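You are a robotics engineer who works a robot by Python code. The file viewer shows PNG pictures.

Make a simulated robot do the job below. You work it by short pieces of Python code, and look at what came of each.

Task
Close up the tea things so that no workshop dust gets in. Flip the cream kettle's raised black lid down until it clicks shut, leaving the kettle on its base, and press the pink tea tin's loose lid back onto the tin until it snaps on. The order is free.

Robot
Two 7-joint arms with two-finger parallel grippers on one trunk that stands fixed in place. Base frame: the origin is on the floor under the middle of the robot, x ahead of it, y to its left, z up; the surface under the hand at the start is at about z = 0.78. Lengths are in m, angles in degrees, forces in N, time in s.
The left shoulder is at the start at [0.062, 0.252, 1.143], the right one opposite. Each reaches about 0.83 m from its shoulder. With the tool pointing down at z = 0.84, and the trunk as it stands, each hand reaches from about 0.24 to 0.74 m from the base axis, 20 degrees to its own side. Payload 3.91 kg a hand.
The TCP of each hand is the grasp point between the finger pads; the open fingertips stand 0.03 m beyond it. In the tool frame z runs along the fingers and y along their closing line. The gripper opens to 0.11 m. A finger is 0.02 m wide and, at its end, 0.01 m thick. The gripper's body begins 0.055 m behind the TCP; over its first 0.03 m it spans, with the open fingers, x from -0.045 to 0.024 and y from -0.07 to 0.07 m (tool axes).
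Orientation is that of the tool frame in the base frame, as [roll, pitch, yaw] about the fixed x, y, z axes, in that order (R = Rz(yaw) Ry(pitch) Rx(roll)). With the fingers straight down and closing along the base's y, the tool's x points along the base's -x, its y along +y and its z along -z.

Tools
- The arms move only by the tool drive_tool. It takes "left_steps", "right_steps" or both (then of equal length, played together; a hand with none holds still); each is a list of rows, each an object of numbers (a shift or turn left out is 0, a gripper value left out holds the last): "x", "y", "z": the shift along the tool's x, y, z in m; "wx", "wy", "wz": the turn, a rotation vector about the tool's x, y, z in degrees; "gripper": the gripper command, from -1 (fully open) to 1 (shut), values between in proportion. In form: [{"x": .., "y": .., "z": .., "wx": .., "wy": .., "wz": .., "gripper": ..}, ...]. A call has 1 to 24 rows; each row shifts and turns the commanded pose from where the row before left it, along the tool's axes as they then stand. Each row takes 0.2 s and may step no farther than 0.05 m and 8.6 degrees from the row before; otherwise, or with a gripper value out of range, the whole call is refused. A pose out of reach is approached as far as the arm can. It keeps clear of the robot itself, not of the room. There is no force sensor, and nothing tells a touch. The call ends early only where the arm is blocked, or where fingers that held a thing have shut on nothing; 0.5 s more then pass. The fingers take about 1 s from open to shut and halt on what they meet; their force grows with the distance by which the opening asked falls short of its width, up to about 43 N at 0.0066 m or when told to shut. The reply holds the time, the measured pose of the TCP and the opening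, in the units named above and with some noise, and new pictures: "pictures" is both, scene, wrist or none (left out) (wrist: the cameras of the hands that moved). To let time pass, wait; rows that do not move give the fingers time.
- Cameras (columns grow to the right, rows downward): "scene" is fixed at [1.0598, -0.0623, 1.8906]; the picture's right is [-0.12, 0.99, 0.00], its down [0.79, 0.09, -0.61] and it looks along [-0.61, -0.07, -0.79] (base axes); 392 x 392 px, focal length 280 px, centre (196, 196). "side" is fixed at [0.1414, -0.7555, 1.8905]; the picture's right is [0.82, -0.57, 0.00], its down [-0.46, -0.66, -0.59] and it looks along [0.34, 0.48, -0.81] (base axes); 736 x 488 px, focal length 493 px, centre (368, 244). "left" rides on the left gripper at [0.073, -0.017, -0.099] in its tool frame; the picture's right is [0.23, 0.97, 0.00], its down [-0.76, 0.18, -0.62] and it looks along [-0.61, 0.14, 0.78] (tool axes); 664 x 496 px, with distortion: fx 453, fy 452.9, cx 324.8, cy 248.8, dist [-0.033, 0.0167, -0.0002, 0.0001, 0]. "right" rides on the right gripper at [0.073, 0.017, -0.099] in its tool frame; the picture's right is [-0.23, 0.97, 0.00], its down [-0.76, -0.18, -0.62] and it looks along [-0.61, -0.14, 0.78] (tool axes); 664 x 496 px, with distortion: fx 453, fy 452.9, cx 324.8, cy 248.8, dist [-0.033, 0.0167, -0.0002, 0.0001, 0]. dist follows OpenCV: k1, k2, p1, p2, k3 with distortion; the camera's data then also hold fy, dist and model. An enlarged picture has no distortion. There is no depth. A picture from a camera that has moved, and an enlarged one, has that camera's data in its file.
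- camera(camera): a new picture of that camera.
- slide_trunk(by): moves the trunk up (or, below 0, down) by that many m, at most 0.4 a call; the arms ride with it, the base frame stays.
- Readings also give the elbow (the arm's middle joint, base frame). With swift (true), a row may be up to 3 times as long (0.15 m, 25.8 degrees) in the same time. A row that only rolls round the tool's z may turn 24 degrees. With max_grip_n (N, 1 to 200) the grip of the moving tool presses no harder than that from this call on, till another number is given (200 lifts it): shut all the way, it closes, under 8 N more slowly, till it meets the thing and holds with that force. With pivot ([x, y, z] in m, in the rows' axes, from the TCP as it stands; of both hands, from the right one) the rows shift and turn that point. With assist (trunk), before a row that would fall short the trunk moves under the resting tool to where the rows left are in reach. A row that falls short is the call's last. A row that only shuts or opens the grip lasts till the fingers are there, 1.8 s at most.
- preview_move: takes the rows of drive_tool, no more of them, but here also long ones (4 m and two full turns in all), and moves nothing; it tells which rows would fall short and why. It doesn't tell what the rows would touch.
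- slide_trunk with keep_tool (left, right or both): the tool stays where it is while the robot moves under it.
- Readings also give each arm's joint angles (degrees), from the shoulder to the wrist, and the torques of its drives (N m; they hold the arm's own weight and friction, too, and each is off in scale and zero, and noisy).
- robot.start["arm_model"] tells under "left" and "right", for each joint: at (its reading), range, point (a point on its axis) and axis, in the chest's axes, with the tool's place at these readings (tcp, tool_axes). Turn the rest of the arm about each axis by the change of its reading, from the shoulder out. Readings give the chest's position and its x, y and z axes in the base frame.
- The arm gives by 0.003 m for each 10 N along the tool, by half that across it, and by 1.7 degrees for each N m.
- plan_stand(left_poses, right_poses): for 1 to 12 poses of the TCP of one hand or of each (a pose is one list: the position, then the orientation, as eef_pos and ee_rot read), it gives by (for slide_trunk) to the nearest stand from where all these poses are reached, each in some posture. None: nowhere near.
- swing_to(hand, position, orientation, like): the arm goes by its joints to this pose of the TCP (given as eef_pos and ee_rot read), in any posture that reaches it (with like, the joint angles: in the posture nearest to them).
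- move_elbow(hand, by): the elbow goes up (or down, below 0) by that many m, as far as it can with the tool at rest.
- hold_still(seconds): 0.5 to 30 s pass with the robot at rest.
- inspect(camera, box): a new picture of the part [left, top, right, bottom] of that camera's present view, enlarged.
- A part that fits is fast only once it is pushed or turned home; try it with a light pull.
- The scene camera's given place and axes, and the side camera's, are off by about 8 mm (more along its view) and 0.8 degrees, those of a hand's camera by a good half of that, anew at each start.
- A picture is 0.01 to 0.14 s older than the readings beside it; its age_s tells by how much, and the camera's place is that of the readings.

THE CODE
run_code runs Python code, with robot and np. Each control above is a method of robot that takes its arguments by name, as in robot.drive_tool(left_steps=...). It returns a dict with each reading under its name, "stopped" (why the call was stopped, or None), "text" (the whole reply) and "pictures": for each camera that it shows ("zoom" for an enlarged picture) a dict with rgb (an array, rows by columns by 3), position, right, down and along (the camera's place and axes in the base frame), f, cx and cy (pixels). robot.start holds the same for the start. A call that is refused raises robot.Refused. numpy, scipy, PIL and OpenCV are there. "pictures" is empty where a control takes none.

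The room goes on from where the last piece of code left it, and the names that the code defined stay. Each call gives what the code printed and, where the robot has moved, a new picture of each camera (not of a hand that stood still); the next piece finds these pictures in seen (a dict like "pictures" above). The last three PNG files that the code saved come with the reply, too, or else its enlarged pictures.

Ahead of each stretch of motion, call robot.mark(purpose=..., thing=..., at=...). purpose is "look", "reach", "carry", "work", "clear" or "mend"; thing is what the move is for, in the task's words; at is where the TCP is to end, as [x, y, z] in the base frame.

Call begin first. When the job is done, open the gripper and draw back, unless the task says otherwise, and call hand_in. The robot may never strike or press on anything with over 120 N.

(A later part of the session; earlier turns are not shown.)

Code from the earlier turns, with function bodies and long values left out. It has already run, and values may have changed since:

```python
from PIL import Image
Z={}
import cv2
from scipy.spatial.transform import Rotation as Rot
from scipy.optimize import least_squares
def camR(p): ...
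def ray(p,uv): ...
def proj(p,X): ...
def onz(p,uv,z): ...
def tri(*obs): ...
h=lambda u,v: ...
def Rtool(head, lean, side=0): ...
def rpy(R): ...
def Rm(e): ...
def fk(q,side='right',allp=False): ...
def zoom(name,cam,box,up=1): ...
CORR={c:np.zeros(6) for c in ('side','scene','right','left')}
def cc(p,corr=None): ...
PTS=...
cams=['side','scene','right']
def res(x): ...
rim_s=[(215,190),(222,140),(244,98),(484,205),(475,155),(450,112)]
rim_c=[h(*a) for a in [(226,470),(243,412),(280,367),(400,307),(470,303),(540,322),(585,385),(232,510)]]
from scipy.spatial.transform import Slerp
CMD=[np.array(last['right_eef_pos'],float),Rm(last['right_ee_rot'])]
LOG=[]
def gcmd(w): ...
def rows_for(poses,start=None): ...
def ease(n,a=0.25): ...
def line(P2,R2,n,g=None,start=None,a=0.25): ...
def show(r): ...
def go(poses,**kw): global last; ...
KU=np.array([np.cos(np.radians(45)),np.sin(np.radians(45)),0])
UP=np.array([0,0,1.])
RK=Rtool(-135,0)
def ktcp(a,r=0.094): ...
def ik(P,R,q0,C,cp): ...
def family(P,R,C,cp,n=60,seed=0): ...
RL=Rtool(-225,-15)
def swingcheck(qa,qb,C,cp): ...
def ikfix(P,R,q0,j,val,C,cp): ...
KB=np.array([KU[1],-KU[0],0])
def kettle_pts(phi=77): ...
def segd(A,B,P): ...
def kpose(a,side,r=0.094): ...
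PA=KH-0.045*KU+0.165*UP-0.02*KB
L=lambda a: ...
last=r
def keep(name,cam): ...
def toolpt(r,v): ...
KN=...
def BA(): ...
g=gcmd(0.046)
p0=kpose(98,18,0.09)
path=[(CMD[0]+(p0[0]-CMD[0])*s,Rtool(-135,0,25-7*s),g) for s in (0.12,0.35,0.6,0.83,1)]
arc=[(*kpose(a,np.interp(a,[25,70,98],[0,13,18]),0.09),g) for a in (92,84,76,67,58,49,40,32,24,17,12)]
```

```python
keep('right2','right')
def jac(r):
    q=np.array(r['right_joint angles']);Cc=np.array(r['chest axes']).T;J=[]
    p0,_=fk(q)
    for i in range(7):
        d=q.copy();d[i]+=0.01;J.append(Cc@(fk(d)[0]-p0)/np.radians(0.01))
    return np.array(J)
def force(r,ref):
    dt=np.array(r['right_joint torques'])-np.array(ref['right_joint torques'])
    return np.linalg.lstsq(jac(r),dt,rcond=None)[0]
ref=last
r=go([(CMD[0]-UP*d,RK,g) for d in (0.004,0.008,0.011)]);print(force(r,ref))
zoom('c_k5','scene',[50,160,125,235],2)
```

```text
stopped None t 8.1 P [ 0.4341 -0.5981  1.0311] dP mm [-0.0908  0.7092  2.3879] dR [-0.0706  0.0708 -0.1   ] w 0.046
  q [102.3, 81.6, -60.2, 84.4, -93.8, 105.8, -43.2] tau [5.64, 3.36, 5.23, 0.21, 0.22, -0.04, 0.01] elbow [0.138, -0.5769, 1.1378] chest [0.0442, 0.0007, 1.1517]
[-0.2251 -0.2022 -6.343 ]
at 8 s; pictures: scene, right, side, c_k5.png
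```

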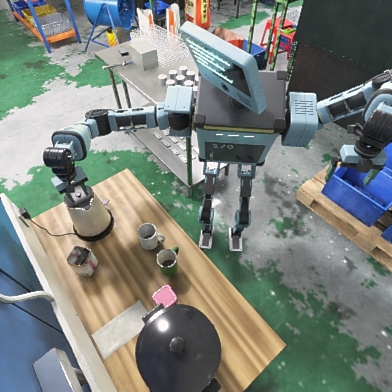

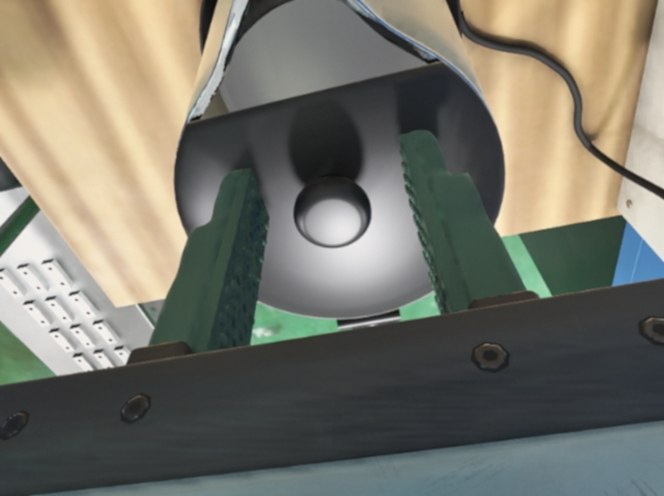

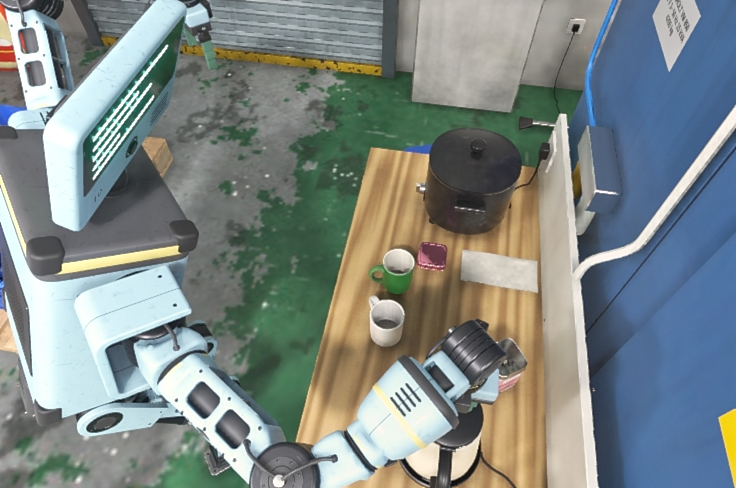

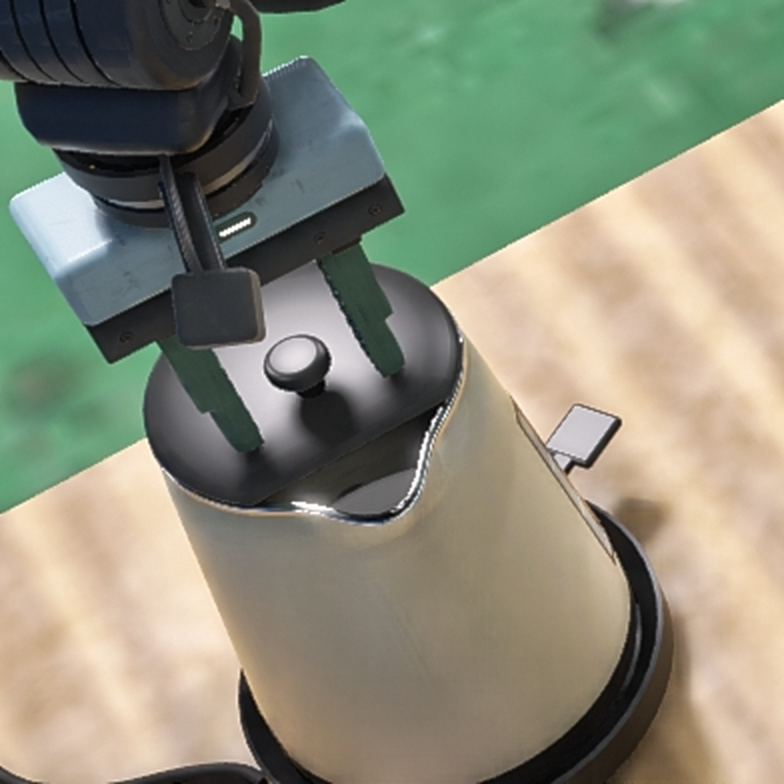

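```python
keep('right3','right')
r=go([(CMD[0]-UP*d,RK,g) for d in (0.003,0.006)]);print(force(r,ref))
zoom('c_k6','scene',[50,160,125,235],2)
zoom('r_k6','right',[150,0,530,285])
```

```text
stopped None t 8.7 P [ 0.434  -0.5979  1.0308] dP mm [-0.1908  0.9092  8.0879] dR [-0.4245 -0.2825 -0.0996] w 0.0464
  q [102.0, 81.7, -60.1, 84.6, -94.0, 105.4, -43.2] tau [1.51, 2.05, 1.55, 0.23, 0.38, 0.0, 0.03] elbow [0.137, -0.5759, 1.1372] chest [0.0438, 0.0013, 1.1522]
[ -0.4168   0.8666 -17.5041]
at 9 s; pictures: scene, side, c_k6.png, r_k6.png
```

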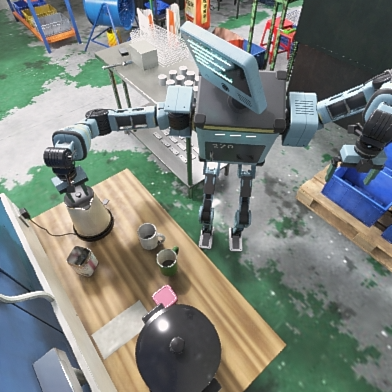

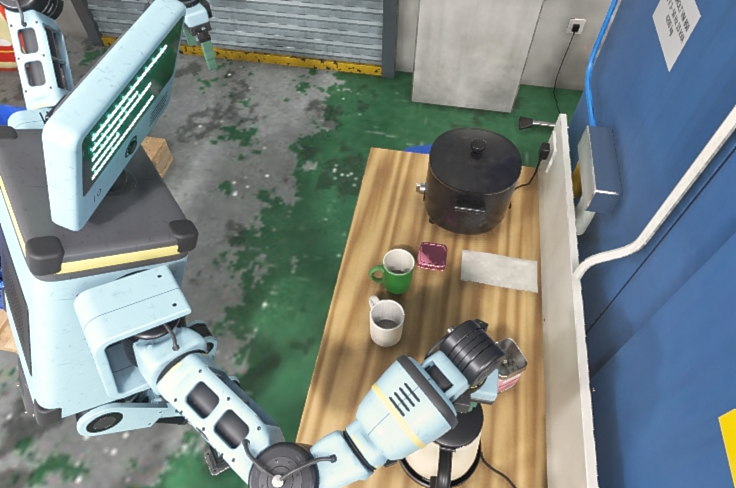

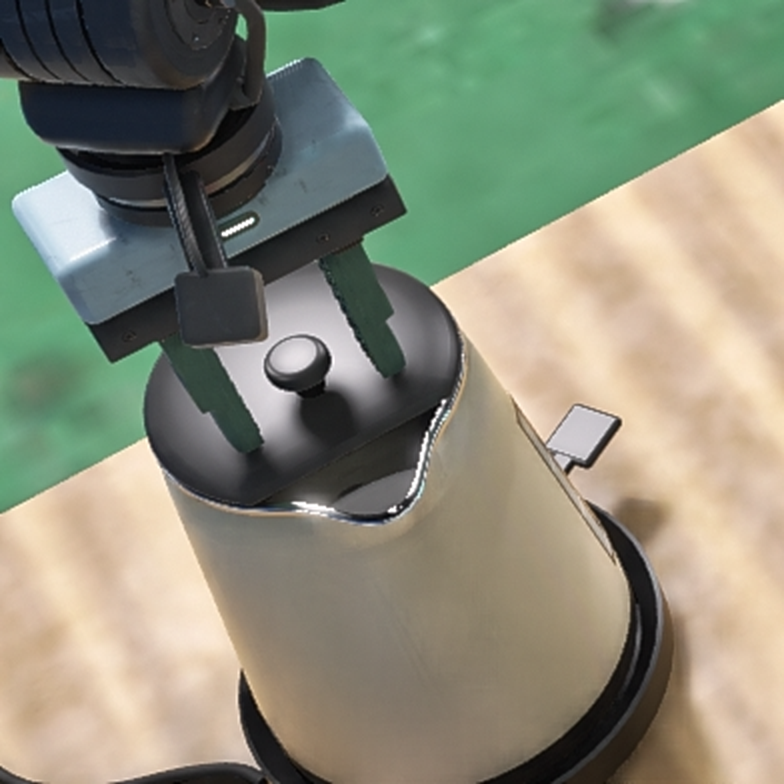

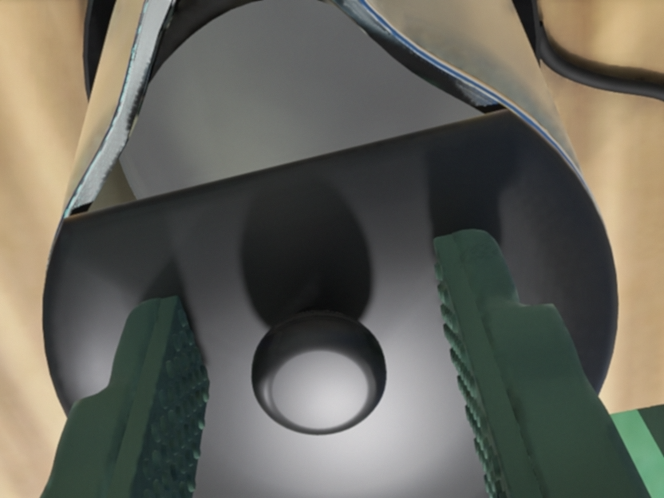

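```python
print('cornerR',tri((cc('c_k6'),h(257,503)),(cc('r_k6'),(510,111))))
print('cornerL',tri((cc('c_k6'),h(443,403)),(cc('r_k6'),(63,218))))
print('knob',tri((cc('c_k6'),h(297,363)),(cc('r_k6'),(319,373))))
print('open: ',[tri(*[(cc(a),b) for a,b in PTS[n]])[0] for n in ('klL','klR','knob')])
print('hinge',tri((cc('s_k2'),(371,341)),(cc('right2'),(397,303))),tri((cc('c_k2'),h(370,305)),(cc('right2'),(337,310))))
p=zoom('c_k7','scene',[55,170,121,236])
im=Image.fromarray(p['rgb']).crop((40,130,260,260)).resize((1320,780),Image.LANCZOS).point(lambda v:int(255*(v/255)**0.7));im.save('c_k7.png')
zoom('r_k7','right',[380,20,510,130]);zoom('r_k8','right',[140,70,270,180])
```

```text
cornerR (array([ 0.4795, -0.6081,  0.9911]), array([0., 0.]))
cornerL (array([ 0.429 , -0.5505,  0.9988]), array([0.0032, 0.0032]))
knob (array([ 0.4353, -0.5973,  1.0221]), array([0.0013, 0.0013]))
open:  [array([ 0.3639, -0.6137,  1.0988]), array([ 0.4194, -0.6681,  1.0992]), array([ 0.3708, -0.6627,  1.0713])]
hinge (array([ 0.3867, -0.6647,  0.9949]), array([0.0019, 0.0019])) (array([ 0.3922, -0.625 ,  1.0215]), array([0.0012, 0.0012]))
at 9 s; pictures: c_k7.png, r_k7.png, r_k8.png
```

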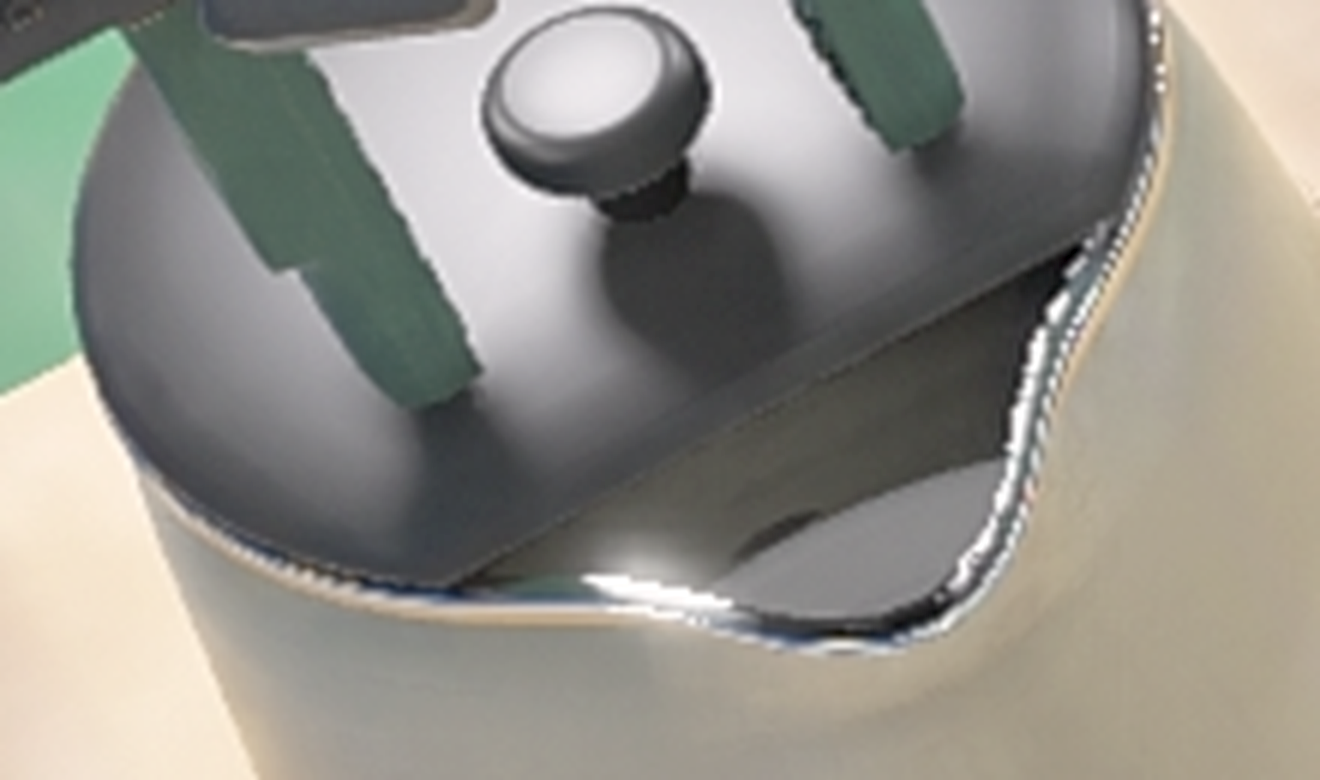

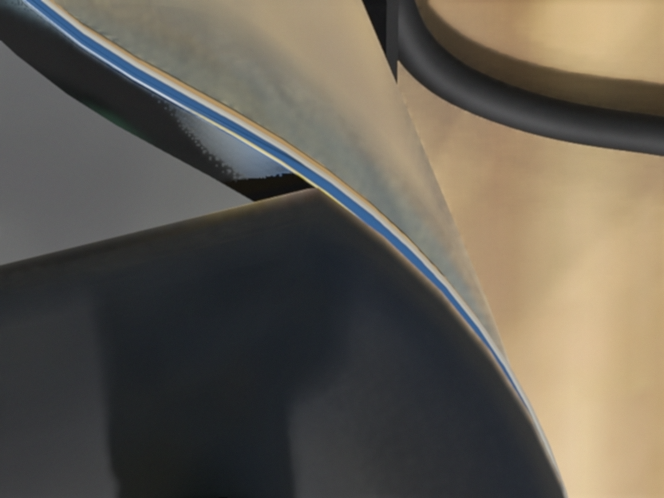

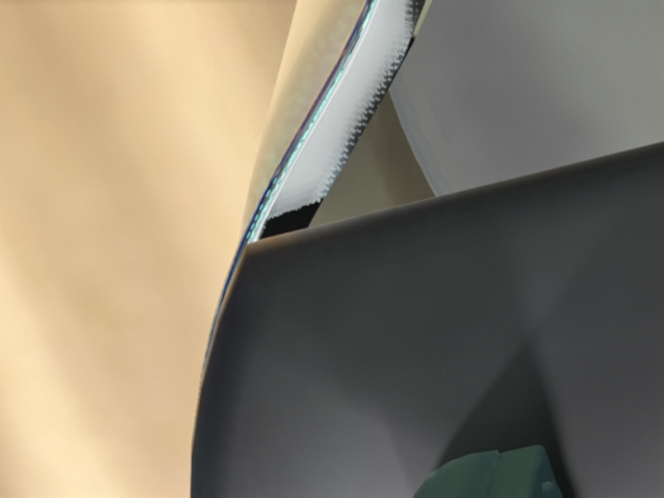

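```python
from scipy.ndimage import map_coordinates,gaussian_filter
from scipy.spatial import ConvexHull
def rsq(w,rc,n=8,m=6):
    P=[]
    for k in range(4):
        a0=k*np.pi/2;Rz=np.array([[np.cos(a0),-np.sin(a0)],[np.sin(a0),np.cos(a0)]])
        for t in np.linspace(-1,1,n,endpoint=False): P.append(Rz@[w,t*(w-rc)])
        for t in np.linspace(0,np.pi/2,m,endpoint=False): P.append(Rz@[w-rc+rc*np.cos(t),w-rc+rc*np.sin(t)])
    return np.array(P)
def ring(x,y,z,yaw,w,rc,n=8,m=6):
    a=np.radians(yaw);Rz=np.array([[np.cos(a),-np.sin(a)],[np.sin(a),np.cos(a)]])
    P=rsq(w,rc,n,m)@Rz.T+[x,y];return np.c_[P,np.full(len(P),z)]
def sdf(P,x,y,yaw,w,rc):
    a=np.radians(yaw);Rz=np.array([[np.cos(a),-np.sin(a)],[np.sin(a),np.cos(a)]])
    q=np.abs((P[:,:2]-[x,y])@Rz)-(w-rc)
    return np.linalg.norm(np.maximum(q,0),axis=1)+np.minimum(q.max(1),0)-rc
def onzs(p,uvs,z): return np.array([onz(p,uv,z) for uv in uvs])
def overlay(name,curves,up=2,out=None,crop=None,p=None):
    p=p or cc(name);im=cv2.resize(np.ascontiguousarray(p['rgb']),None,fx=up,fy=up,interpolation=cv2.INTER_CUBIC)
    cols=[(0,255,0),(0,200,255),(255,255,0),(255,0,0)]
    for i,c in enumerate(curves):
        for u in (proj(p,c)+0.5)*up-0.5:
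            if np.abs(u).max()<1e4: cv2.circle(im,(int(round(u[0])),int(round(u[1]))),1,cols[i%4],-1)
    im=Image.fromarray(im)
    if crop: im=im.crop([c*up for c in crop])
    im.save((out or 'o_'+name)+'.png')
TINP={'s_tin':[(330,133),(370,113),(412,99),(445,122),(480,170),(508,209),(516,238),(490,264),(440,289),(385,307),(352,285),(320,233),(294,191),(287,163)],
'c_tin':[(120,152),(140,120),(160,107),(195,114),(225,122),(239,135),(225,170),(205,204),(182,223),(150,218),(115,208),(99,192)],
'r_tin':[(240,316),(310,312),(375,309),(418,322),(437,362),(449,425),(440,457),(380,467),(300,471),(243,467),(215,428),(196,360),(198,329)]}
def f(x): return np.concatenate([sdf(onzs(cc(k),v,x[2]),x[0],x[1],x[3],x[4],x[5]) for k,v in TINP.items()])*1000
s=least_squares(f,[.63,-.571,.892,-10,.036,.012],x_scale=[.001,.001,.001,1,.001,.001]);TIN=s.x;print('tin',TIN,s.fun.std())
LIDP={'s_lid':[(340,148),(400,156),(430,167),(436,190),(432,240),(420,280),(370,280),(310,271),(275,255),(278,210),(287,160),(303,147)],
'c_lid':[(140,175),(175,146),(205,131),(228,147),(255,185),(269,208),(258,230),(230,252),(135,222),(124,198)],
'r_lid':[(200,341),(270,373),(322,387),(380,361),(450,294),(485,258),(163,310)]}
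def f(x): return np.concatenate([sdf(onzs(cc(k),v,x[2]),x[0],x[1],x[3],x[4],x[5]) for k,v in LIDP.items()])*1000
s=least_squares(f,[.72,-.229,.798,45,.037,.012],x_scale=[.001,.001,.001,1,.001,.001]);LID=s.x;print('lid',LID,s.fun.std())
overlay('s_lid',[ring(*LID),ring(LID[0],LID[1],0.781,*LID[3:])],crop=(220,110,500,340),up=3)
overlay('s_tin',[ring(*TIN),ring(TIN[0],TIN[1],TIN[2]-0.016,*TIN[3:]),ring(TIN[0],TIN[1],0.781,*TIN[3:])],crop=(200,70,560,430))
def bez(ctrl,s):
    c=[np.array(a,float) for a in ctrl]
    while len(c)>1: c=[a+(b-a)*s for a,b in zip(c,c[1:])]
    return c[0]
RL=Rtool(LID[3]-270,-15)
PB=np.array([LID[0],LID[1],1.02])-0.033*KB
Pup=CMD[0]+UP*0.05
sl=Slerp([0,1],Rot.from_matrix([RK,RL]))
pathB=[(bez([Pup,Pup+[0.0,0.01,0.04],PB+[-0.08,-0.13,0.05],PB],s),sl(min(s,1)).as_matrix(),gcmd(0.098)) for s in ease(16)]
rw=rows_for(pathB,(Pup,RK));print(max(np.linalg.norm([r['x'],r['y'],r['z']]) for r in rw),max(np.linalg.norm([r['wx'],r['wy'],r['wz']]) for r in rw))
print(robot.preview_move(right_steps=rows_for([(Pup,RK)]+pathB))['text'])
```

```text
tin [ 0.6288 -0.5711  0.8923 -9.7239  0.0361  0.0146] 0.43772915562614456
lid [ 0.7197 -0.229   0.7967 45.596   0.038   0.015 ] 0.7810907495198791
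0.04806670931357945 6.894759456194125
every row is in reach
at 9 s; pictures: scene, side, o_s_lid.png, o_s_tin.png
```

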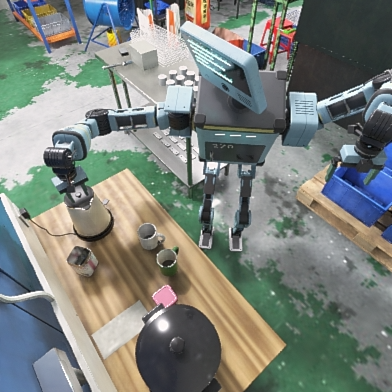

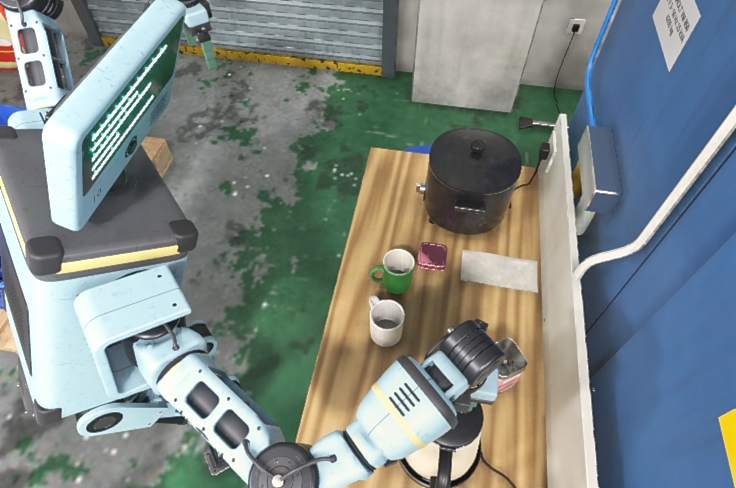

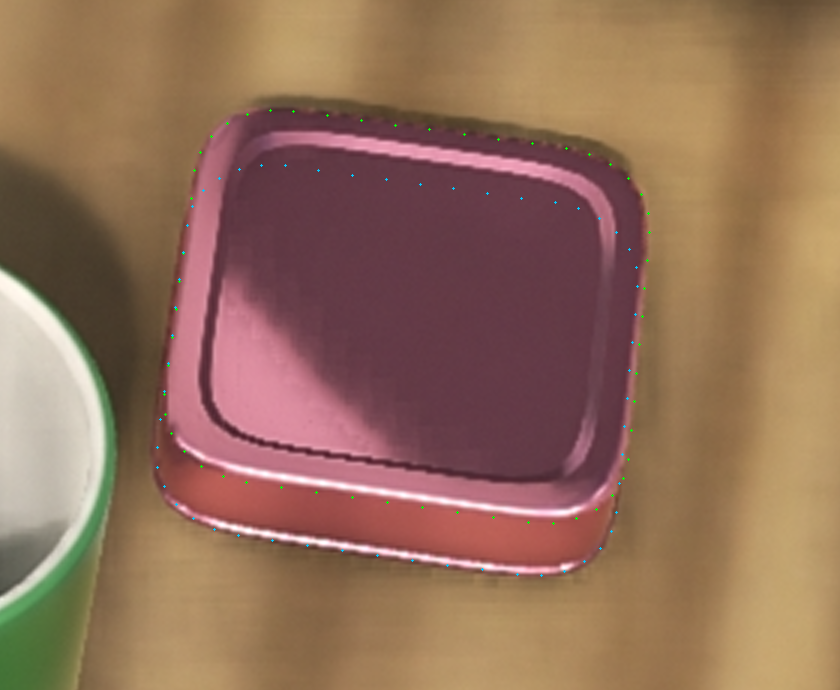

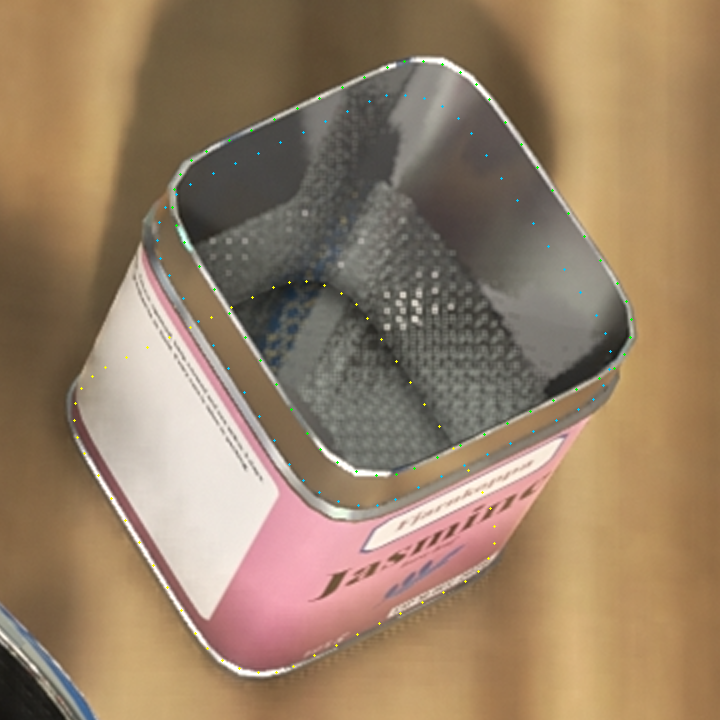

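```python
robot.mark(purpose='clear',thing="the cream kettle's lid",at=L(Pup))
go([(CMD[0]+UP*d,RK,g) for d in (0.012,0.03,0.05)])
robot.mark(purpose='reach',thing="the pink tea tin's loose lid",at=[0.714,-0.223,0.815])
go(pathB)
```

```text
stopped None t 9.7 P [ 0.4336 -0.597   1.0742] dP mm [-0.5908  1.8092  1.4879] dR [0.0705 0.2122 0.0998] w 0.0464
  q [111.3, 80.1, -62.6, 82.6, -93.9, 112.4, -43.4] tau [8.04, 1.15, 7.08, 0.08, 0.07, 0.03, -0.02] elbow [0.1459, -0.576, 1.1485] chest [0.0447, -0.0, 1.1513]
stopped None t 13.3 P [ 0.6959 -0.2058  1.0201] dP mm [-0.4982 -0.1839  0.1   ] dR [ 0.139   0.0036 -0.1702] w 0.0986
  q [115.1, 14.7, -72.8, 48.9, -116.8, 98.3, 74.7] tau [18.76, 0.26, 5.09, 0.83, -0.16, -0.05, 0.01] elbow [0.3912, -0.3084, 1.1455] chest [0.0445, -0.0004, 1.1519]
at 13 s; pictures: scene, right, side
```

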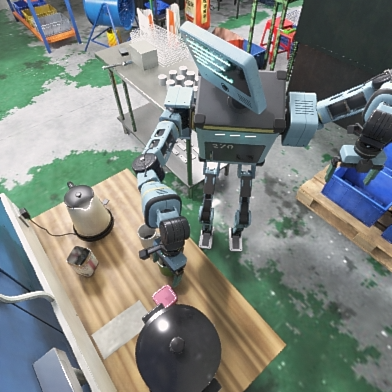

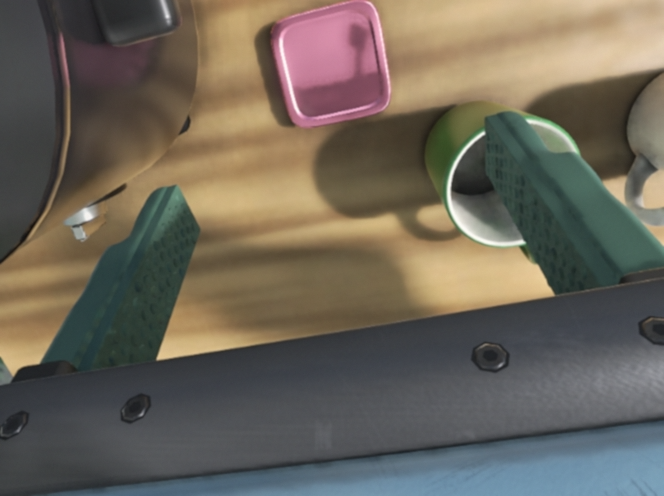

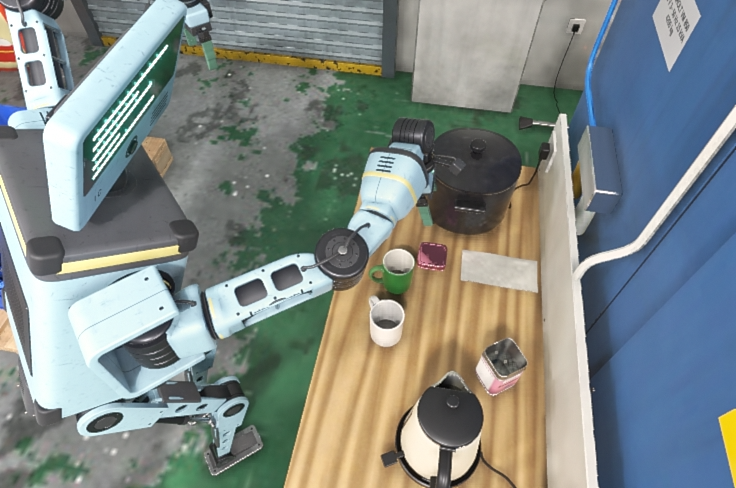

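```python
keep('right4','right');R4=last
zoom('r_l4','right',[230,0,430,150])
zoom('s_k9','side',[395,368,515,488])
zoom('c_k9','scene',[50,160,125,235],2)
overlay('r_l4',[ring(LID[0],LID[1],0.798,*LID[3:])],up=1)
```

```text
at 13 s; pictures: s_k9.png, c_k9.png, o_r_l4.png
```

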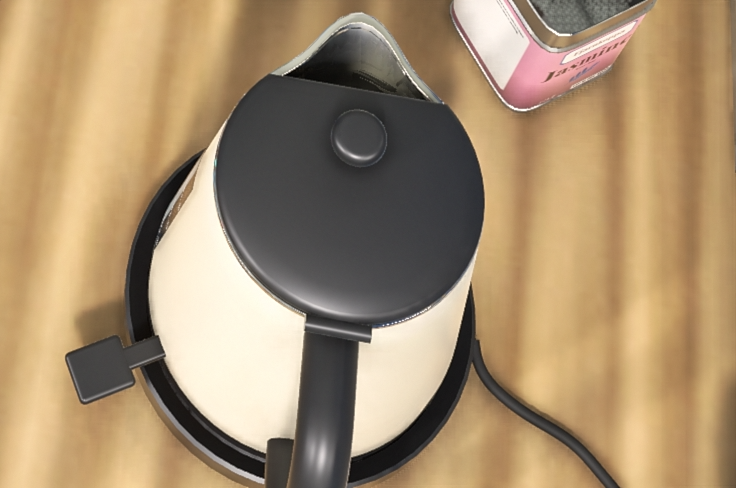

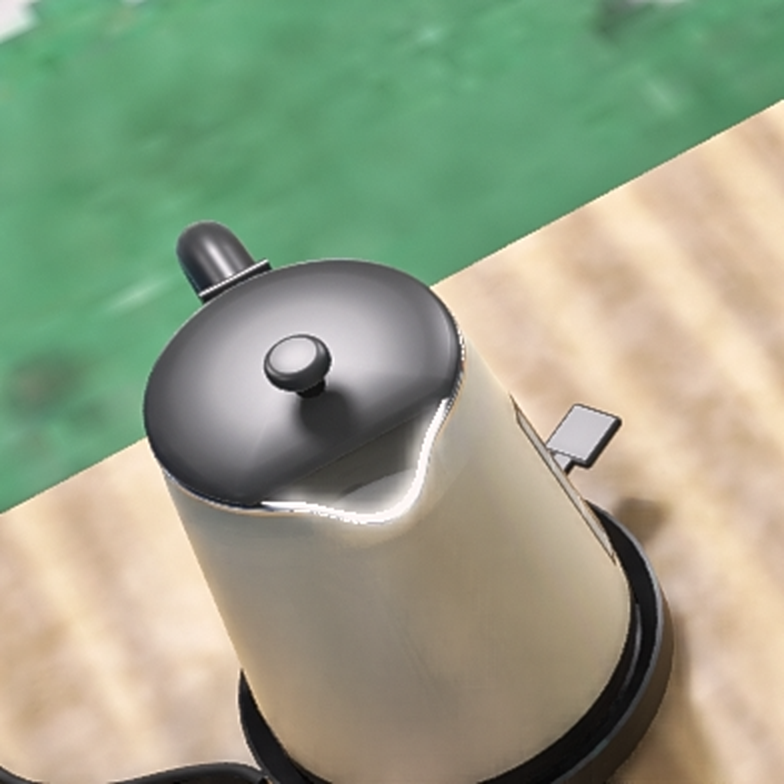

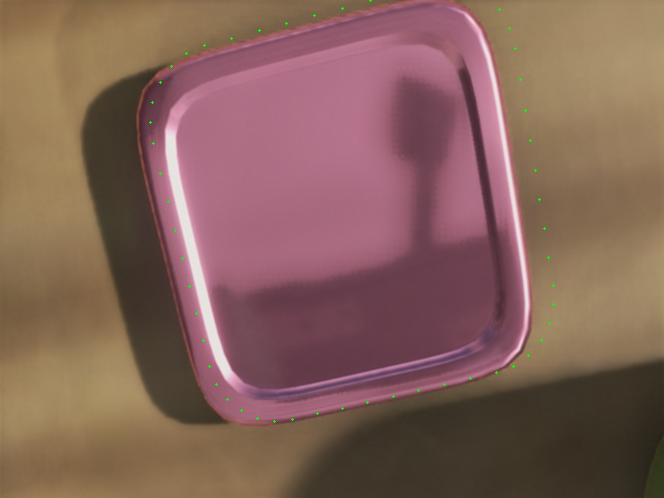

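```python
def sync(r):
    global last
    last=r;CMD[0],CMD[1]=np.array(r['right_eef_pos'],float),Rm(r['right_ee_rot'])
r=robot.slide_trunk(by=-0.11);show(r);sync(r)
zoom('r_l5','right',[180,0,480,225])
```

```text
stopped None t 15.2 P [ 0.6954 -0.2051  0.9102] dP mm [  -0.9982    0.5161 -109.8   ] dR [ 0.1378 -0.1354 -0.1443] w 0.0986
  q [122.3, 19.2, -74.1, 58.5, -114.5, 99.7, 79.7] tau [17.96, -0.23, 5.5, 0.31, -0.17, -0.13, -0.1] elbow [0.4062, -0.3313, 1.0328] chest [0.0639, -0.0001, 1.0454]
at 15 s; pictures: scene, right, left, side, r_l5.png
```

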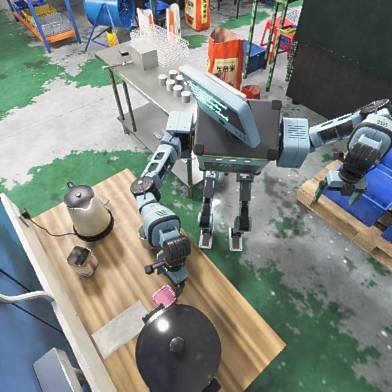

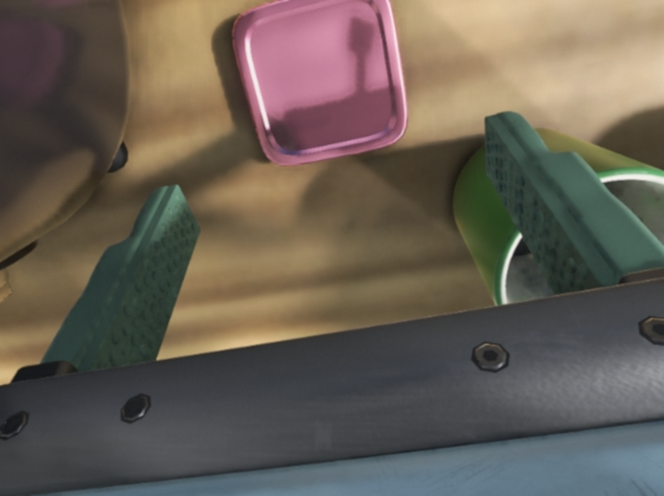

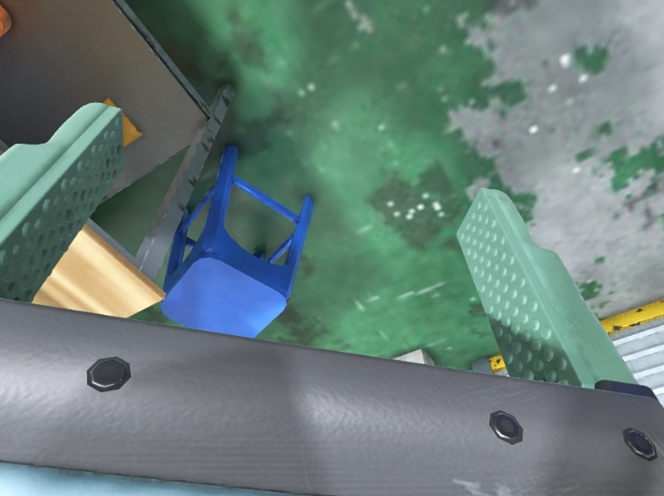

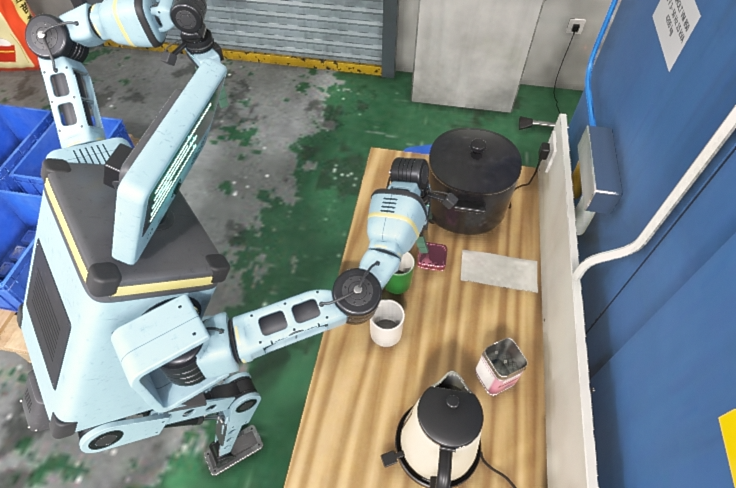

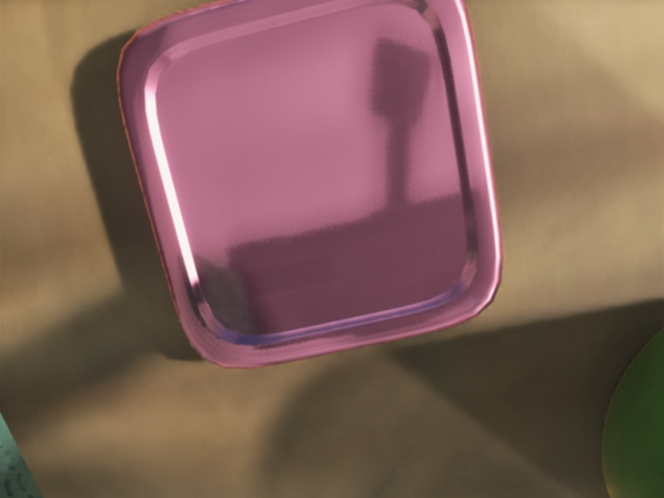

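```python
keep('right5','right');R5=last
def pink_edges(name,seed,thr=None,step=12,mask=None):
    im=gaussian_filter(Z[name]['rgb'].astype(float),(1,1,0))
    v=(im[...,0]+im[...,2]-2*im[...,1])/(im.sum(2)+30)
    thr=thr or 0.06
    m=(v>thr).astype(np.uint8);m=cv2.morphologyEx(m,cv2.MORPH_CLOSE,np.ones((9,9),np.uint8))
    n,lab=cv2.connectedComponents(m);m=(lab==lab[seed[1],seed[0]]).astype(np.uint8)
    c=max(cv2.findContours(m,cv2.RETR_EXTERNAL,cv2.CHAIN_APPROX_NONE)[0],key=len)[:,0].astype(float)
    H,W=m.shape;c=c[(c[:,0]>3)&(c[:,1]>3)&(c[:,0]<W-4)&(c[:,1]<H-4)][::step]
    return c
def showpts(name,pts,up=2,out=None):
    im=cv2.resize(np.ascontiguousarray(Z[name]['rgb']),None,fx=up,fy=up,interpolation=cv2.INTER_CUBIC)
    for u in (np.array(pts)+.5)*up-.5: cv2.circle(im,(int(round(u[0])),int(round(u[1]))),1,(0,255,0),-1)
    Image.fromarray(im).save((out or 'p_'+name)+'.png')
E4=pink_edges('r_l4',(330,200));E5=pink_edges('r_l5',(300,150))
zoom('r_fl','right',[110,160,250,265]);zoom('r_fr','right',[440,90,580,195])
showpts('r_l5',E5)
```

```text
at 15 s; pictures: r_fl.png, r_fr.png, p_r_l5.png
```

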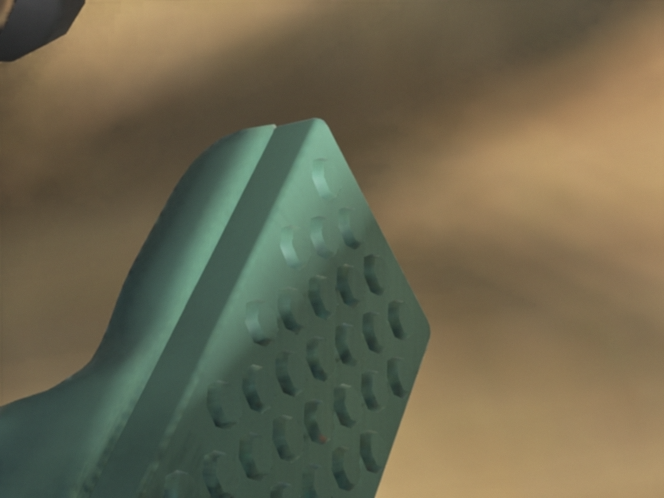

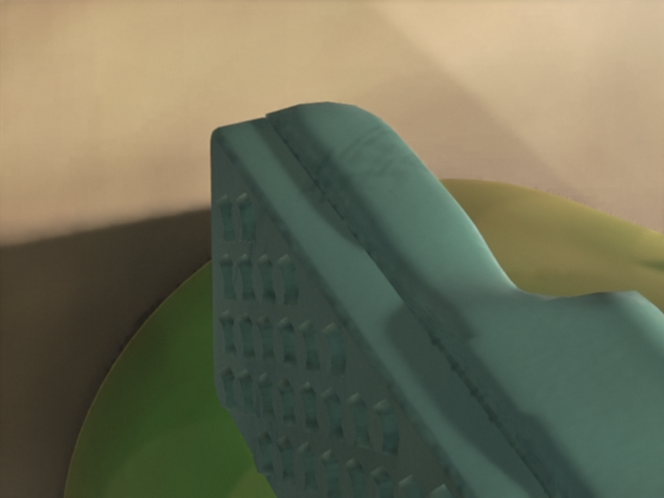

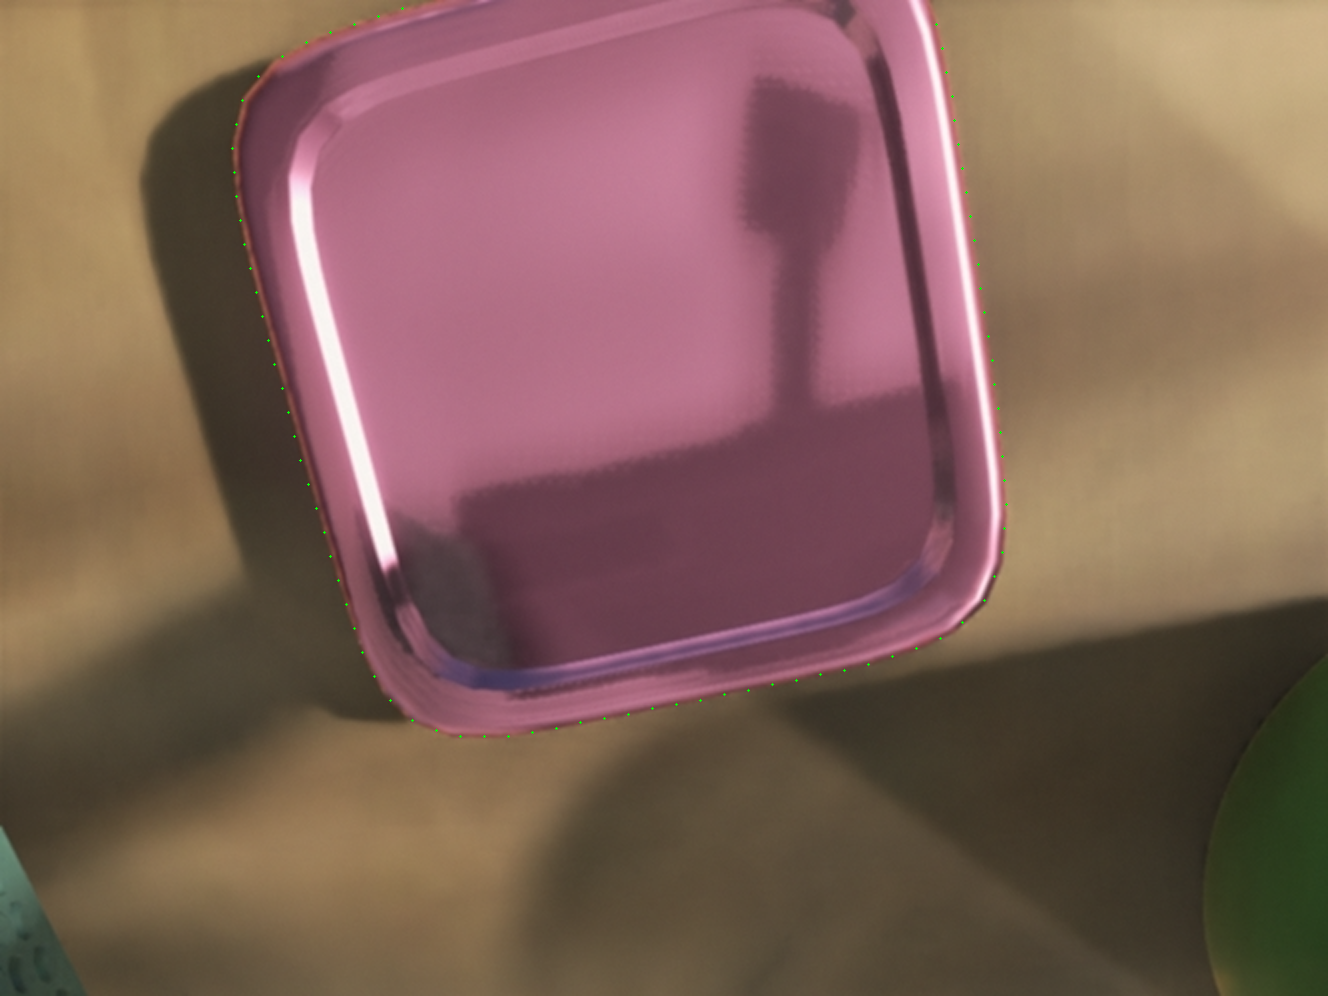

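```python
CAMT_p=np.array([0.073,0.017,-0.099])
# nominal camera in tool frame from several readings
def camtool(r,p):
    R=Rm(r['right_ee_rot']);return R.T@(np.array(p['position'])-r['right_eef_pos']),R.T@camR(p)
rs=[robot.camera(camera='right') for i in range(4)]
for r in rs:
    if 'right_eef_pos' in r: print(r['right_eef_pos'],r['right_ee_rot'],r['right_gripper_width'],camtool(r,r['pictures']['right'])[0])
    else: print(r.keys(),r['pictures']['right']['position'],r['pictures']['right']['along'])
print(camtool(robot.start,Z['right0']))
for k in ('r_l5','right5','r_fl','r_fr'): print(Z[k]['position'],Z[k]['along'])
```

```text
dict_keys(['stopped', 'text', 'taken', 'pictures']) [ 0.7168 -0.2505  1.0243] [-0.1725  0.3733 -0.9116]
dict_keys(['stopped', 'text', 'taken', 'pictures']) [ 0.7168 -0.2505  1.0243] [-0.1725  0.3733 -0.9116]
dict_keys(['stopped', 'text', 'taken', 'pictures']) [ 0.7168 -0.2505  1.0243] [-0.1725  0.3733 -0.9116]
dict_keys(['stopped', 'text', 'taken', 'pictures']) [ 0.7168 -0.2505  1.0243] [-0.1725  0.3733 -0.9116]
(array([ 0.073 ,  0.0157, -0.0998]), array([[-0.228 , -0.761 , -0.6073],
       [ 0.9736, -0.1767, -0.1441],
       [ 0.0024, -0.6242,  0.7813]]))
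[ 0.7168 -0.2505  1.0243] [-0.1725  0.3733 -0.9116]
[ 0.7168 -0.2505  1.0243] [-0.1725  0.3733 -0.9116]
[ 0.7168 -0.2505  1.0243] [-0.1725  0.3733 -0.9116]
[ 0.7168 -0.2505  1.0243] [-0.1725  0.3733 -0.9116]
at 15 s; pictures: none, as the robot has not moved
```

```python
for r,k in ((R4,'right4'),(R5,'right5'),(LOG[1],'right2'),(LOG[2],'right3')):
    a,b=camtool(r,Z[k]);print(a,b[:,2],b[:,0])
CT=[camtool(r,Z[k]) for r,k in ((robot.start,'right0'),(R4,'right4'),(R5,'right5'),(LOG[1],'right2'),(LOG[2],'right3'))]
CT_p=np.mean([a for a,b in CT],0);CT_R=Rot.from_matrix([b for a,b in CT]).mean().as_matrix();print(CT_p,CT_R)
def toolof(p):
    if isinstance(p,str): p=Z[p]
    R=Rot.from_matrix(camR(p)).as_matrix()@CT_R.T;return np.array(p['position'])-R@CT_p,R
def nrm(p,uvs):
    uvs=np.atleast_2d(np.array(uvs,float))+0.5
    if p.get('dist') is not None:
        K=np.array([[p['f'],0,p['cx']],[0,p.get('fy',p['f']),p['cy']],[0,0,1.]])
        n=cv2.undistortPoints(uvs[:,None],K,np.array(p['dist'],float))[:,0]
    else: n=(uvs-[p['cx'],p['cy']])/p['f']
    return np.c_[n,np.ones(len(n))]
def gid(name): return (Z[name]['cam'],)+tuple(np.round(Z[name]['position'],4))
FING=[('r_fl',(321,114),1,-1,0.0986),('r_fl',(432,332),-1,-1,0.0986),('r_fr',(210,129),1,1,0.0986),('r_fr',(215,398),-1,1,0.0986),
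('right1',(162,188),1,-1,.11),('right1',(185,232),-1,-1,.11),('right1',(505,112),1,1,.11),('right1',(504,168),-1,1,.11),
('r_k6',(177,296),1,-1,.0464),('r_k6',(434,236),1,1,.0464)]
KN=[('c_f1',h(181,350),KN[4][2]),('c_f1',h(480,320),KN[5][2])] if len(KN)==7 else KN
PTS['knobc']=[('s_k9',(359,138)),('c_k9',h(297,363)),('r_k6',(319,373)),('right2',(331,196))]
for k in ('klL','klR','spout','t2','t4'): PTS.pop(k,None)
LIDS={'r_l4':E4,'r_l5':E5,'s_lid':[(340,148),(400,156),(430,167),(436,190),(432,240),(421,290),(405,302),(350,296),(295,287),(271,268),(277,210),(286,163),(303,146)],
'c_lid':[(140,174),(175,146),(205,131),(228,146),(255,182),(272,214),(260,237),(230,257),(135,224),(123,198)],
'r_lid':[(200,341),(270,373),(322,388),(380,361),(450,294),(486,258),(162,312),(146,268),(172,230),(484,236)]}
def sil(o,D,x,y,z0,z1,yaw,w,rc):
    return np.min([sdf(o+D*((z-o[2])/D[:,2])[:,None],x,y,yaw,w,rc) for z in np.linspace(z0,z1,4)],0)
EXTRA=[]
def BA2(verbose=True):
    names=list(PTS)
    used=set([pn for n in names for pn,_ in PTS[n]])|set(LIDS)|set(TINP)
    groups=sorted({gid(k) for k in used if Z[k]['cam']=='right'})
    NR={k:Rot.from_matrix(camR(Z[k])).as_matrix() for k in used|{a[0] for a in KN}}
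    P0=[(j,pn,nrm(Z[pn],uv)[0]) for j,n in enumerate(names) for pn,uv in PTS[n]]
    K0=[(pn,nrm(Z[pn],uv)[0],X) for pn,uv,X in KN]
    F0=[(nrm(Z[pn],uv)[0],sx,sy,w) for pn,uv,sx,sy,w in FING]
    L0={k:nrm(Z[k],v) for k,v in LIDS.items()};T0={k:nrm(Z[k],v) for k,v in TINP.items()}
    i1=18+6*len(groups);i2=i1+3*len(names)
    def poses(x):
        out={}
        for k in NR:
            c=x[6*cams.index(Z[k]['cam']):][:6].copy()
            if Z[k]['cam']=='right': c+=x[18+6*groups.index(gid(k)):][:6]
            out[k]=(np.array(Z[k]['position'])+NR[k]@c[:3],NR[k]@Rot.from_rotvec(c[3:]).as_matrix())
        return out
    def res(x,rep=False):
        r={};ps=poses(x)
        for i,c in enumerate(cams):
            s=0.55 if c=='right' else 1
            r['pr'+c]=np.r_[x[6*i:6*i+3]/(np.array([.006,.006,.012])*s),x[6*i+3:6*i+6]/np.radians(0.6*s)]
        r['grp']=(x[18:i1].reshape(-1,6)/np.r_[[.0005]*3,[np.radians(.07)]*3]).ravel()
        X=x[i1:i2].reshape(-1,3);fg=x[i2:i2+3];ld=x[i2+3:i2+10];tn=x[i2+10:i2+16]
        def pe(pn,n,X):
            o,R=ps[pn];c=R.T@(X-o);return (c[:2]-n[:2]*c[2])
        r['pts']=np.concatenate([pe(pn,n,X[j]) for j,pn,n in P0])/0.0008
        r['kn']=np.concatenate([pe(*a) for a in K0])/0.0012
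        o=CT_p+CT_R@x[12:15];R=CT_R@Rot.from_rotvec(x[15:18]).as_matrix();e=[]
        for n,sx,sy,w in F0:
            c=R.T@(np.array([sx*fg[0],sy*(w/2+fg[1]),fg[2]])-o);e+=list(c[:2]-n[:2]*c[2])
        r['fing']=np.array(e)/0.0004;r['fp']=(fg-[.01,0,.03])/[.001,.0005,.001]
        for k,n in L0.items():
            o,R=ps[k];r['L'+k]=sil(o,n@R.T,ld[0],ld[1],ld[2]-ld[3],ld[2],ld[4]*1000,ld[5],ld[6])/0.0005*min(1,(12/len(n))**.5)
        for k,n in T0.items():
            o,R=ps[k];r['T'+k]=sil(o,n@R.T,tn[0],tn[1],tn[2],tn[2],tn[3]*1000,tn[4],tn[5])/0.0005*min(1,(12/len(n))**.5)
        if rep: print({k:round(float(np.sqrt(np.mean(v**2))),2) for k,v in r.items()})
        return np.concatenate(list(r.values()))
    x0=np.concatenate([CORR[c] for c in cams]+[np.zeros(6*len(groups))]+[tri(*[(cc(a),b) for a,b in PTS[n]])[0] for n in names]+[[.01,0,.03],[.72,-.229,.797,.017,.0456,.0375,.015],[.629,-.571,.892,-.0097,.036,.0146]])
    s=least_squares(res,x0,x_scale=0.002,loss='soft_l1',max_nfev=40);x=s.x
    for i,c in enumerate(cams): CORR[c]=x[6*i:6*i+6];print(c,CORR[c][:3],np.degrees(CORR[c][3:]))
    res(x,True);sd=np.sqrt(np.diag(np.linalg.inv(s.jac.T@s.jac)))
    if verbose:
        for j,n in enumerate(names): print(n,x[i1+3*j:][:3])
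    print('finger',x[i2:i2+3]);print('lid',x[i2+3:i2+10]*1000,sd[i2+3:i2+10]*1000);print('tin',x[i2+10:]*1000,sd[i2+10:]*1000)
    return x[i2+3:i2+10]*[1,1,1,1,1000,1,1],x[i2+10:]*[1,1,1,1000,1,1]
LD,TIN=BA2()
```

```text
[ 0.0723  0.0172 -0.0997] [-0.6072 -0.142   0.7818] [-0.2274  0.9739  0.0003]
[ 0.075   0.017  -0.0981] [-0.6078 -0.142   0.7814] [-0.2249  0.9743  0.0021]
[ 0.0719  0.0161 -0.0978] [-0.6073 -0.1386  0.7823] [-0.2264  0.974  -0.0032]
[ 0.0732  0.0193 -0.0999] [-0.6071 -0.1405  0.7821] [-0.2262  0.974  -0.0006]
[ 0.0731  0.017  -0.0991] [[-0.2266 -0.7614 -0.6073]
 [ 0.974  -0.177  -0.1414]
 [ 0.0002 -0.6236  0.7818]]
side [ 0.0008 -0.0055  0.0065] [-0.4164 -0.2085 -0.3199]
scene [ 0.0031 -0.0028  0.0135] [-0.2772 -0.2476  0.6562]
right [-0.0021  0.     -0.0007] [-0.5405  0.0056  0.3364]
{'prside': 0.58, 'prscene': 0.75, 'prright': 0.83, 'grp': 0.35, 'pts': 0.43, 'kn': 0.62, 'fing': 0.62, 'fp': 0.58, 'Lr_l4': 0.29, 'Lr_l5': 0.2, 'Ls_lid': 0.71, 'Lc_lid': 1.9, 'Lr_lid': 1.19, 'Ts_tin': 0.63, 'Tc_tin': 0.69, 'Tr_tin': 0.52}
sw [ 0.3158 -0.5817  0.8173]
green [ 0.5967 -0.2334  0.8712]
paper [ 0.7387 -0.3258  0.7781]
paper2 [ 0.8784 -0.4685  0.7771]
paper3 [ 0.9475 -0.3987  0.7799]
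knob [ 0.3712 -0.6626  1.0719]
knobc [ 0.4326 -0.6009  1.0168]
finger [0.0097 0.0005 0.0298]
lid [ 721.8718 -226.9869  793.5741   16.6269   45.2819   38.46     15.4745] [0.6292 0.5789 1.8781 0.7946 0.3638 0.2209 0.5939]
tin [ 630.3723 -570.9289  890.9486   -9.7012   36.3263   14.7161] [0.5674 0.5973 1.3307 0.4902 0.1344 0.6218]
at 15 s; pictures: none, as the robot has not moved
```

```python
print(toolof('right4')[0],PB,toolof('right5')[0],CMD[0],toolof('right1')[0],PA)
CMD[0],CMD[1]=toolof('right5')
RL=Rtool(LD[4]-270,-15)
G=np.array([LD[0],LD[1],0.790])-0.025*RL[:,2];print(G)
r=go(line(G-0.022*RL[:,2],RL,5,gcmd(0.098)))
zoom('r_l6','right',[150,0,510,270]);print(toolof('r_l6')[0]-CMD[0])
zoom('c_l6','scene',[130,235,210,315],2)
zoom('s_l6','side',[370,205,470,305])
```

```text
[ 0.6952 -0.2052  1.0205] [ 0.6964 -0.2056  1.02  ] [ 0.697  -0.2065  0.9098] [ 0.6954 -0.2051  0.9102] [ 0.3351 -0.6743  1.15  ] [ 0.3337 -0.6725  1.15  ]
[ 0.7173 -0.2224  0.8141]
stopped None t 16.5 P [ 0.7129 -0.2191  0.8365] dP mm [-0.328  -0.6722  1.1015] dR [-0.2077  0.0646  0.0662] w 0.0986
  q [116.5, 18.1, -76.3, 53.0, -117.3, 91.8, 77.4] tau [18.25, 0.42, 5.51, 1.54, -0.09, -0.09, -0.04] elbow [0.404, -0.3269, 0.9992] chest [0.0642, -0.0001, 1.0454]
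[-0.001  -0.001   0.0001]
at 16 s; pictures: scene, right, side, r_l6.png, c_l6.png, s_l6.png
```

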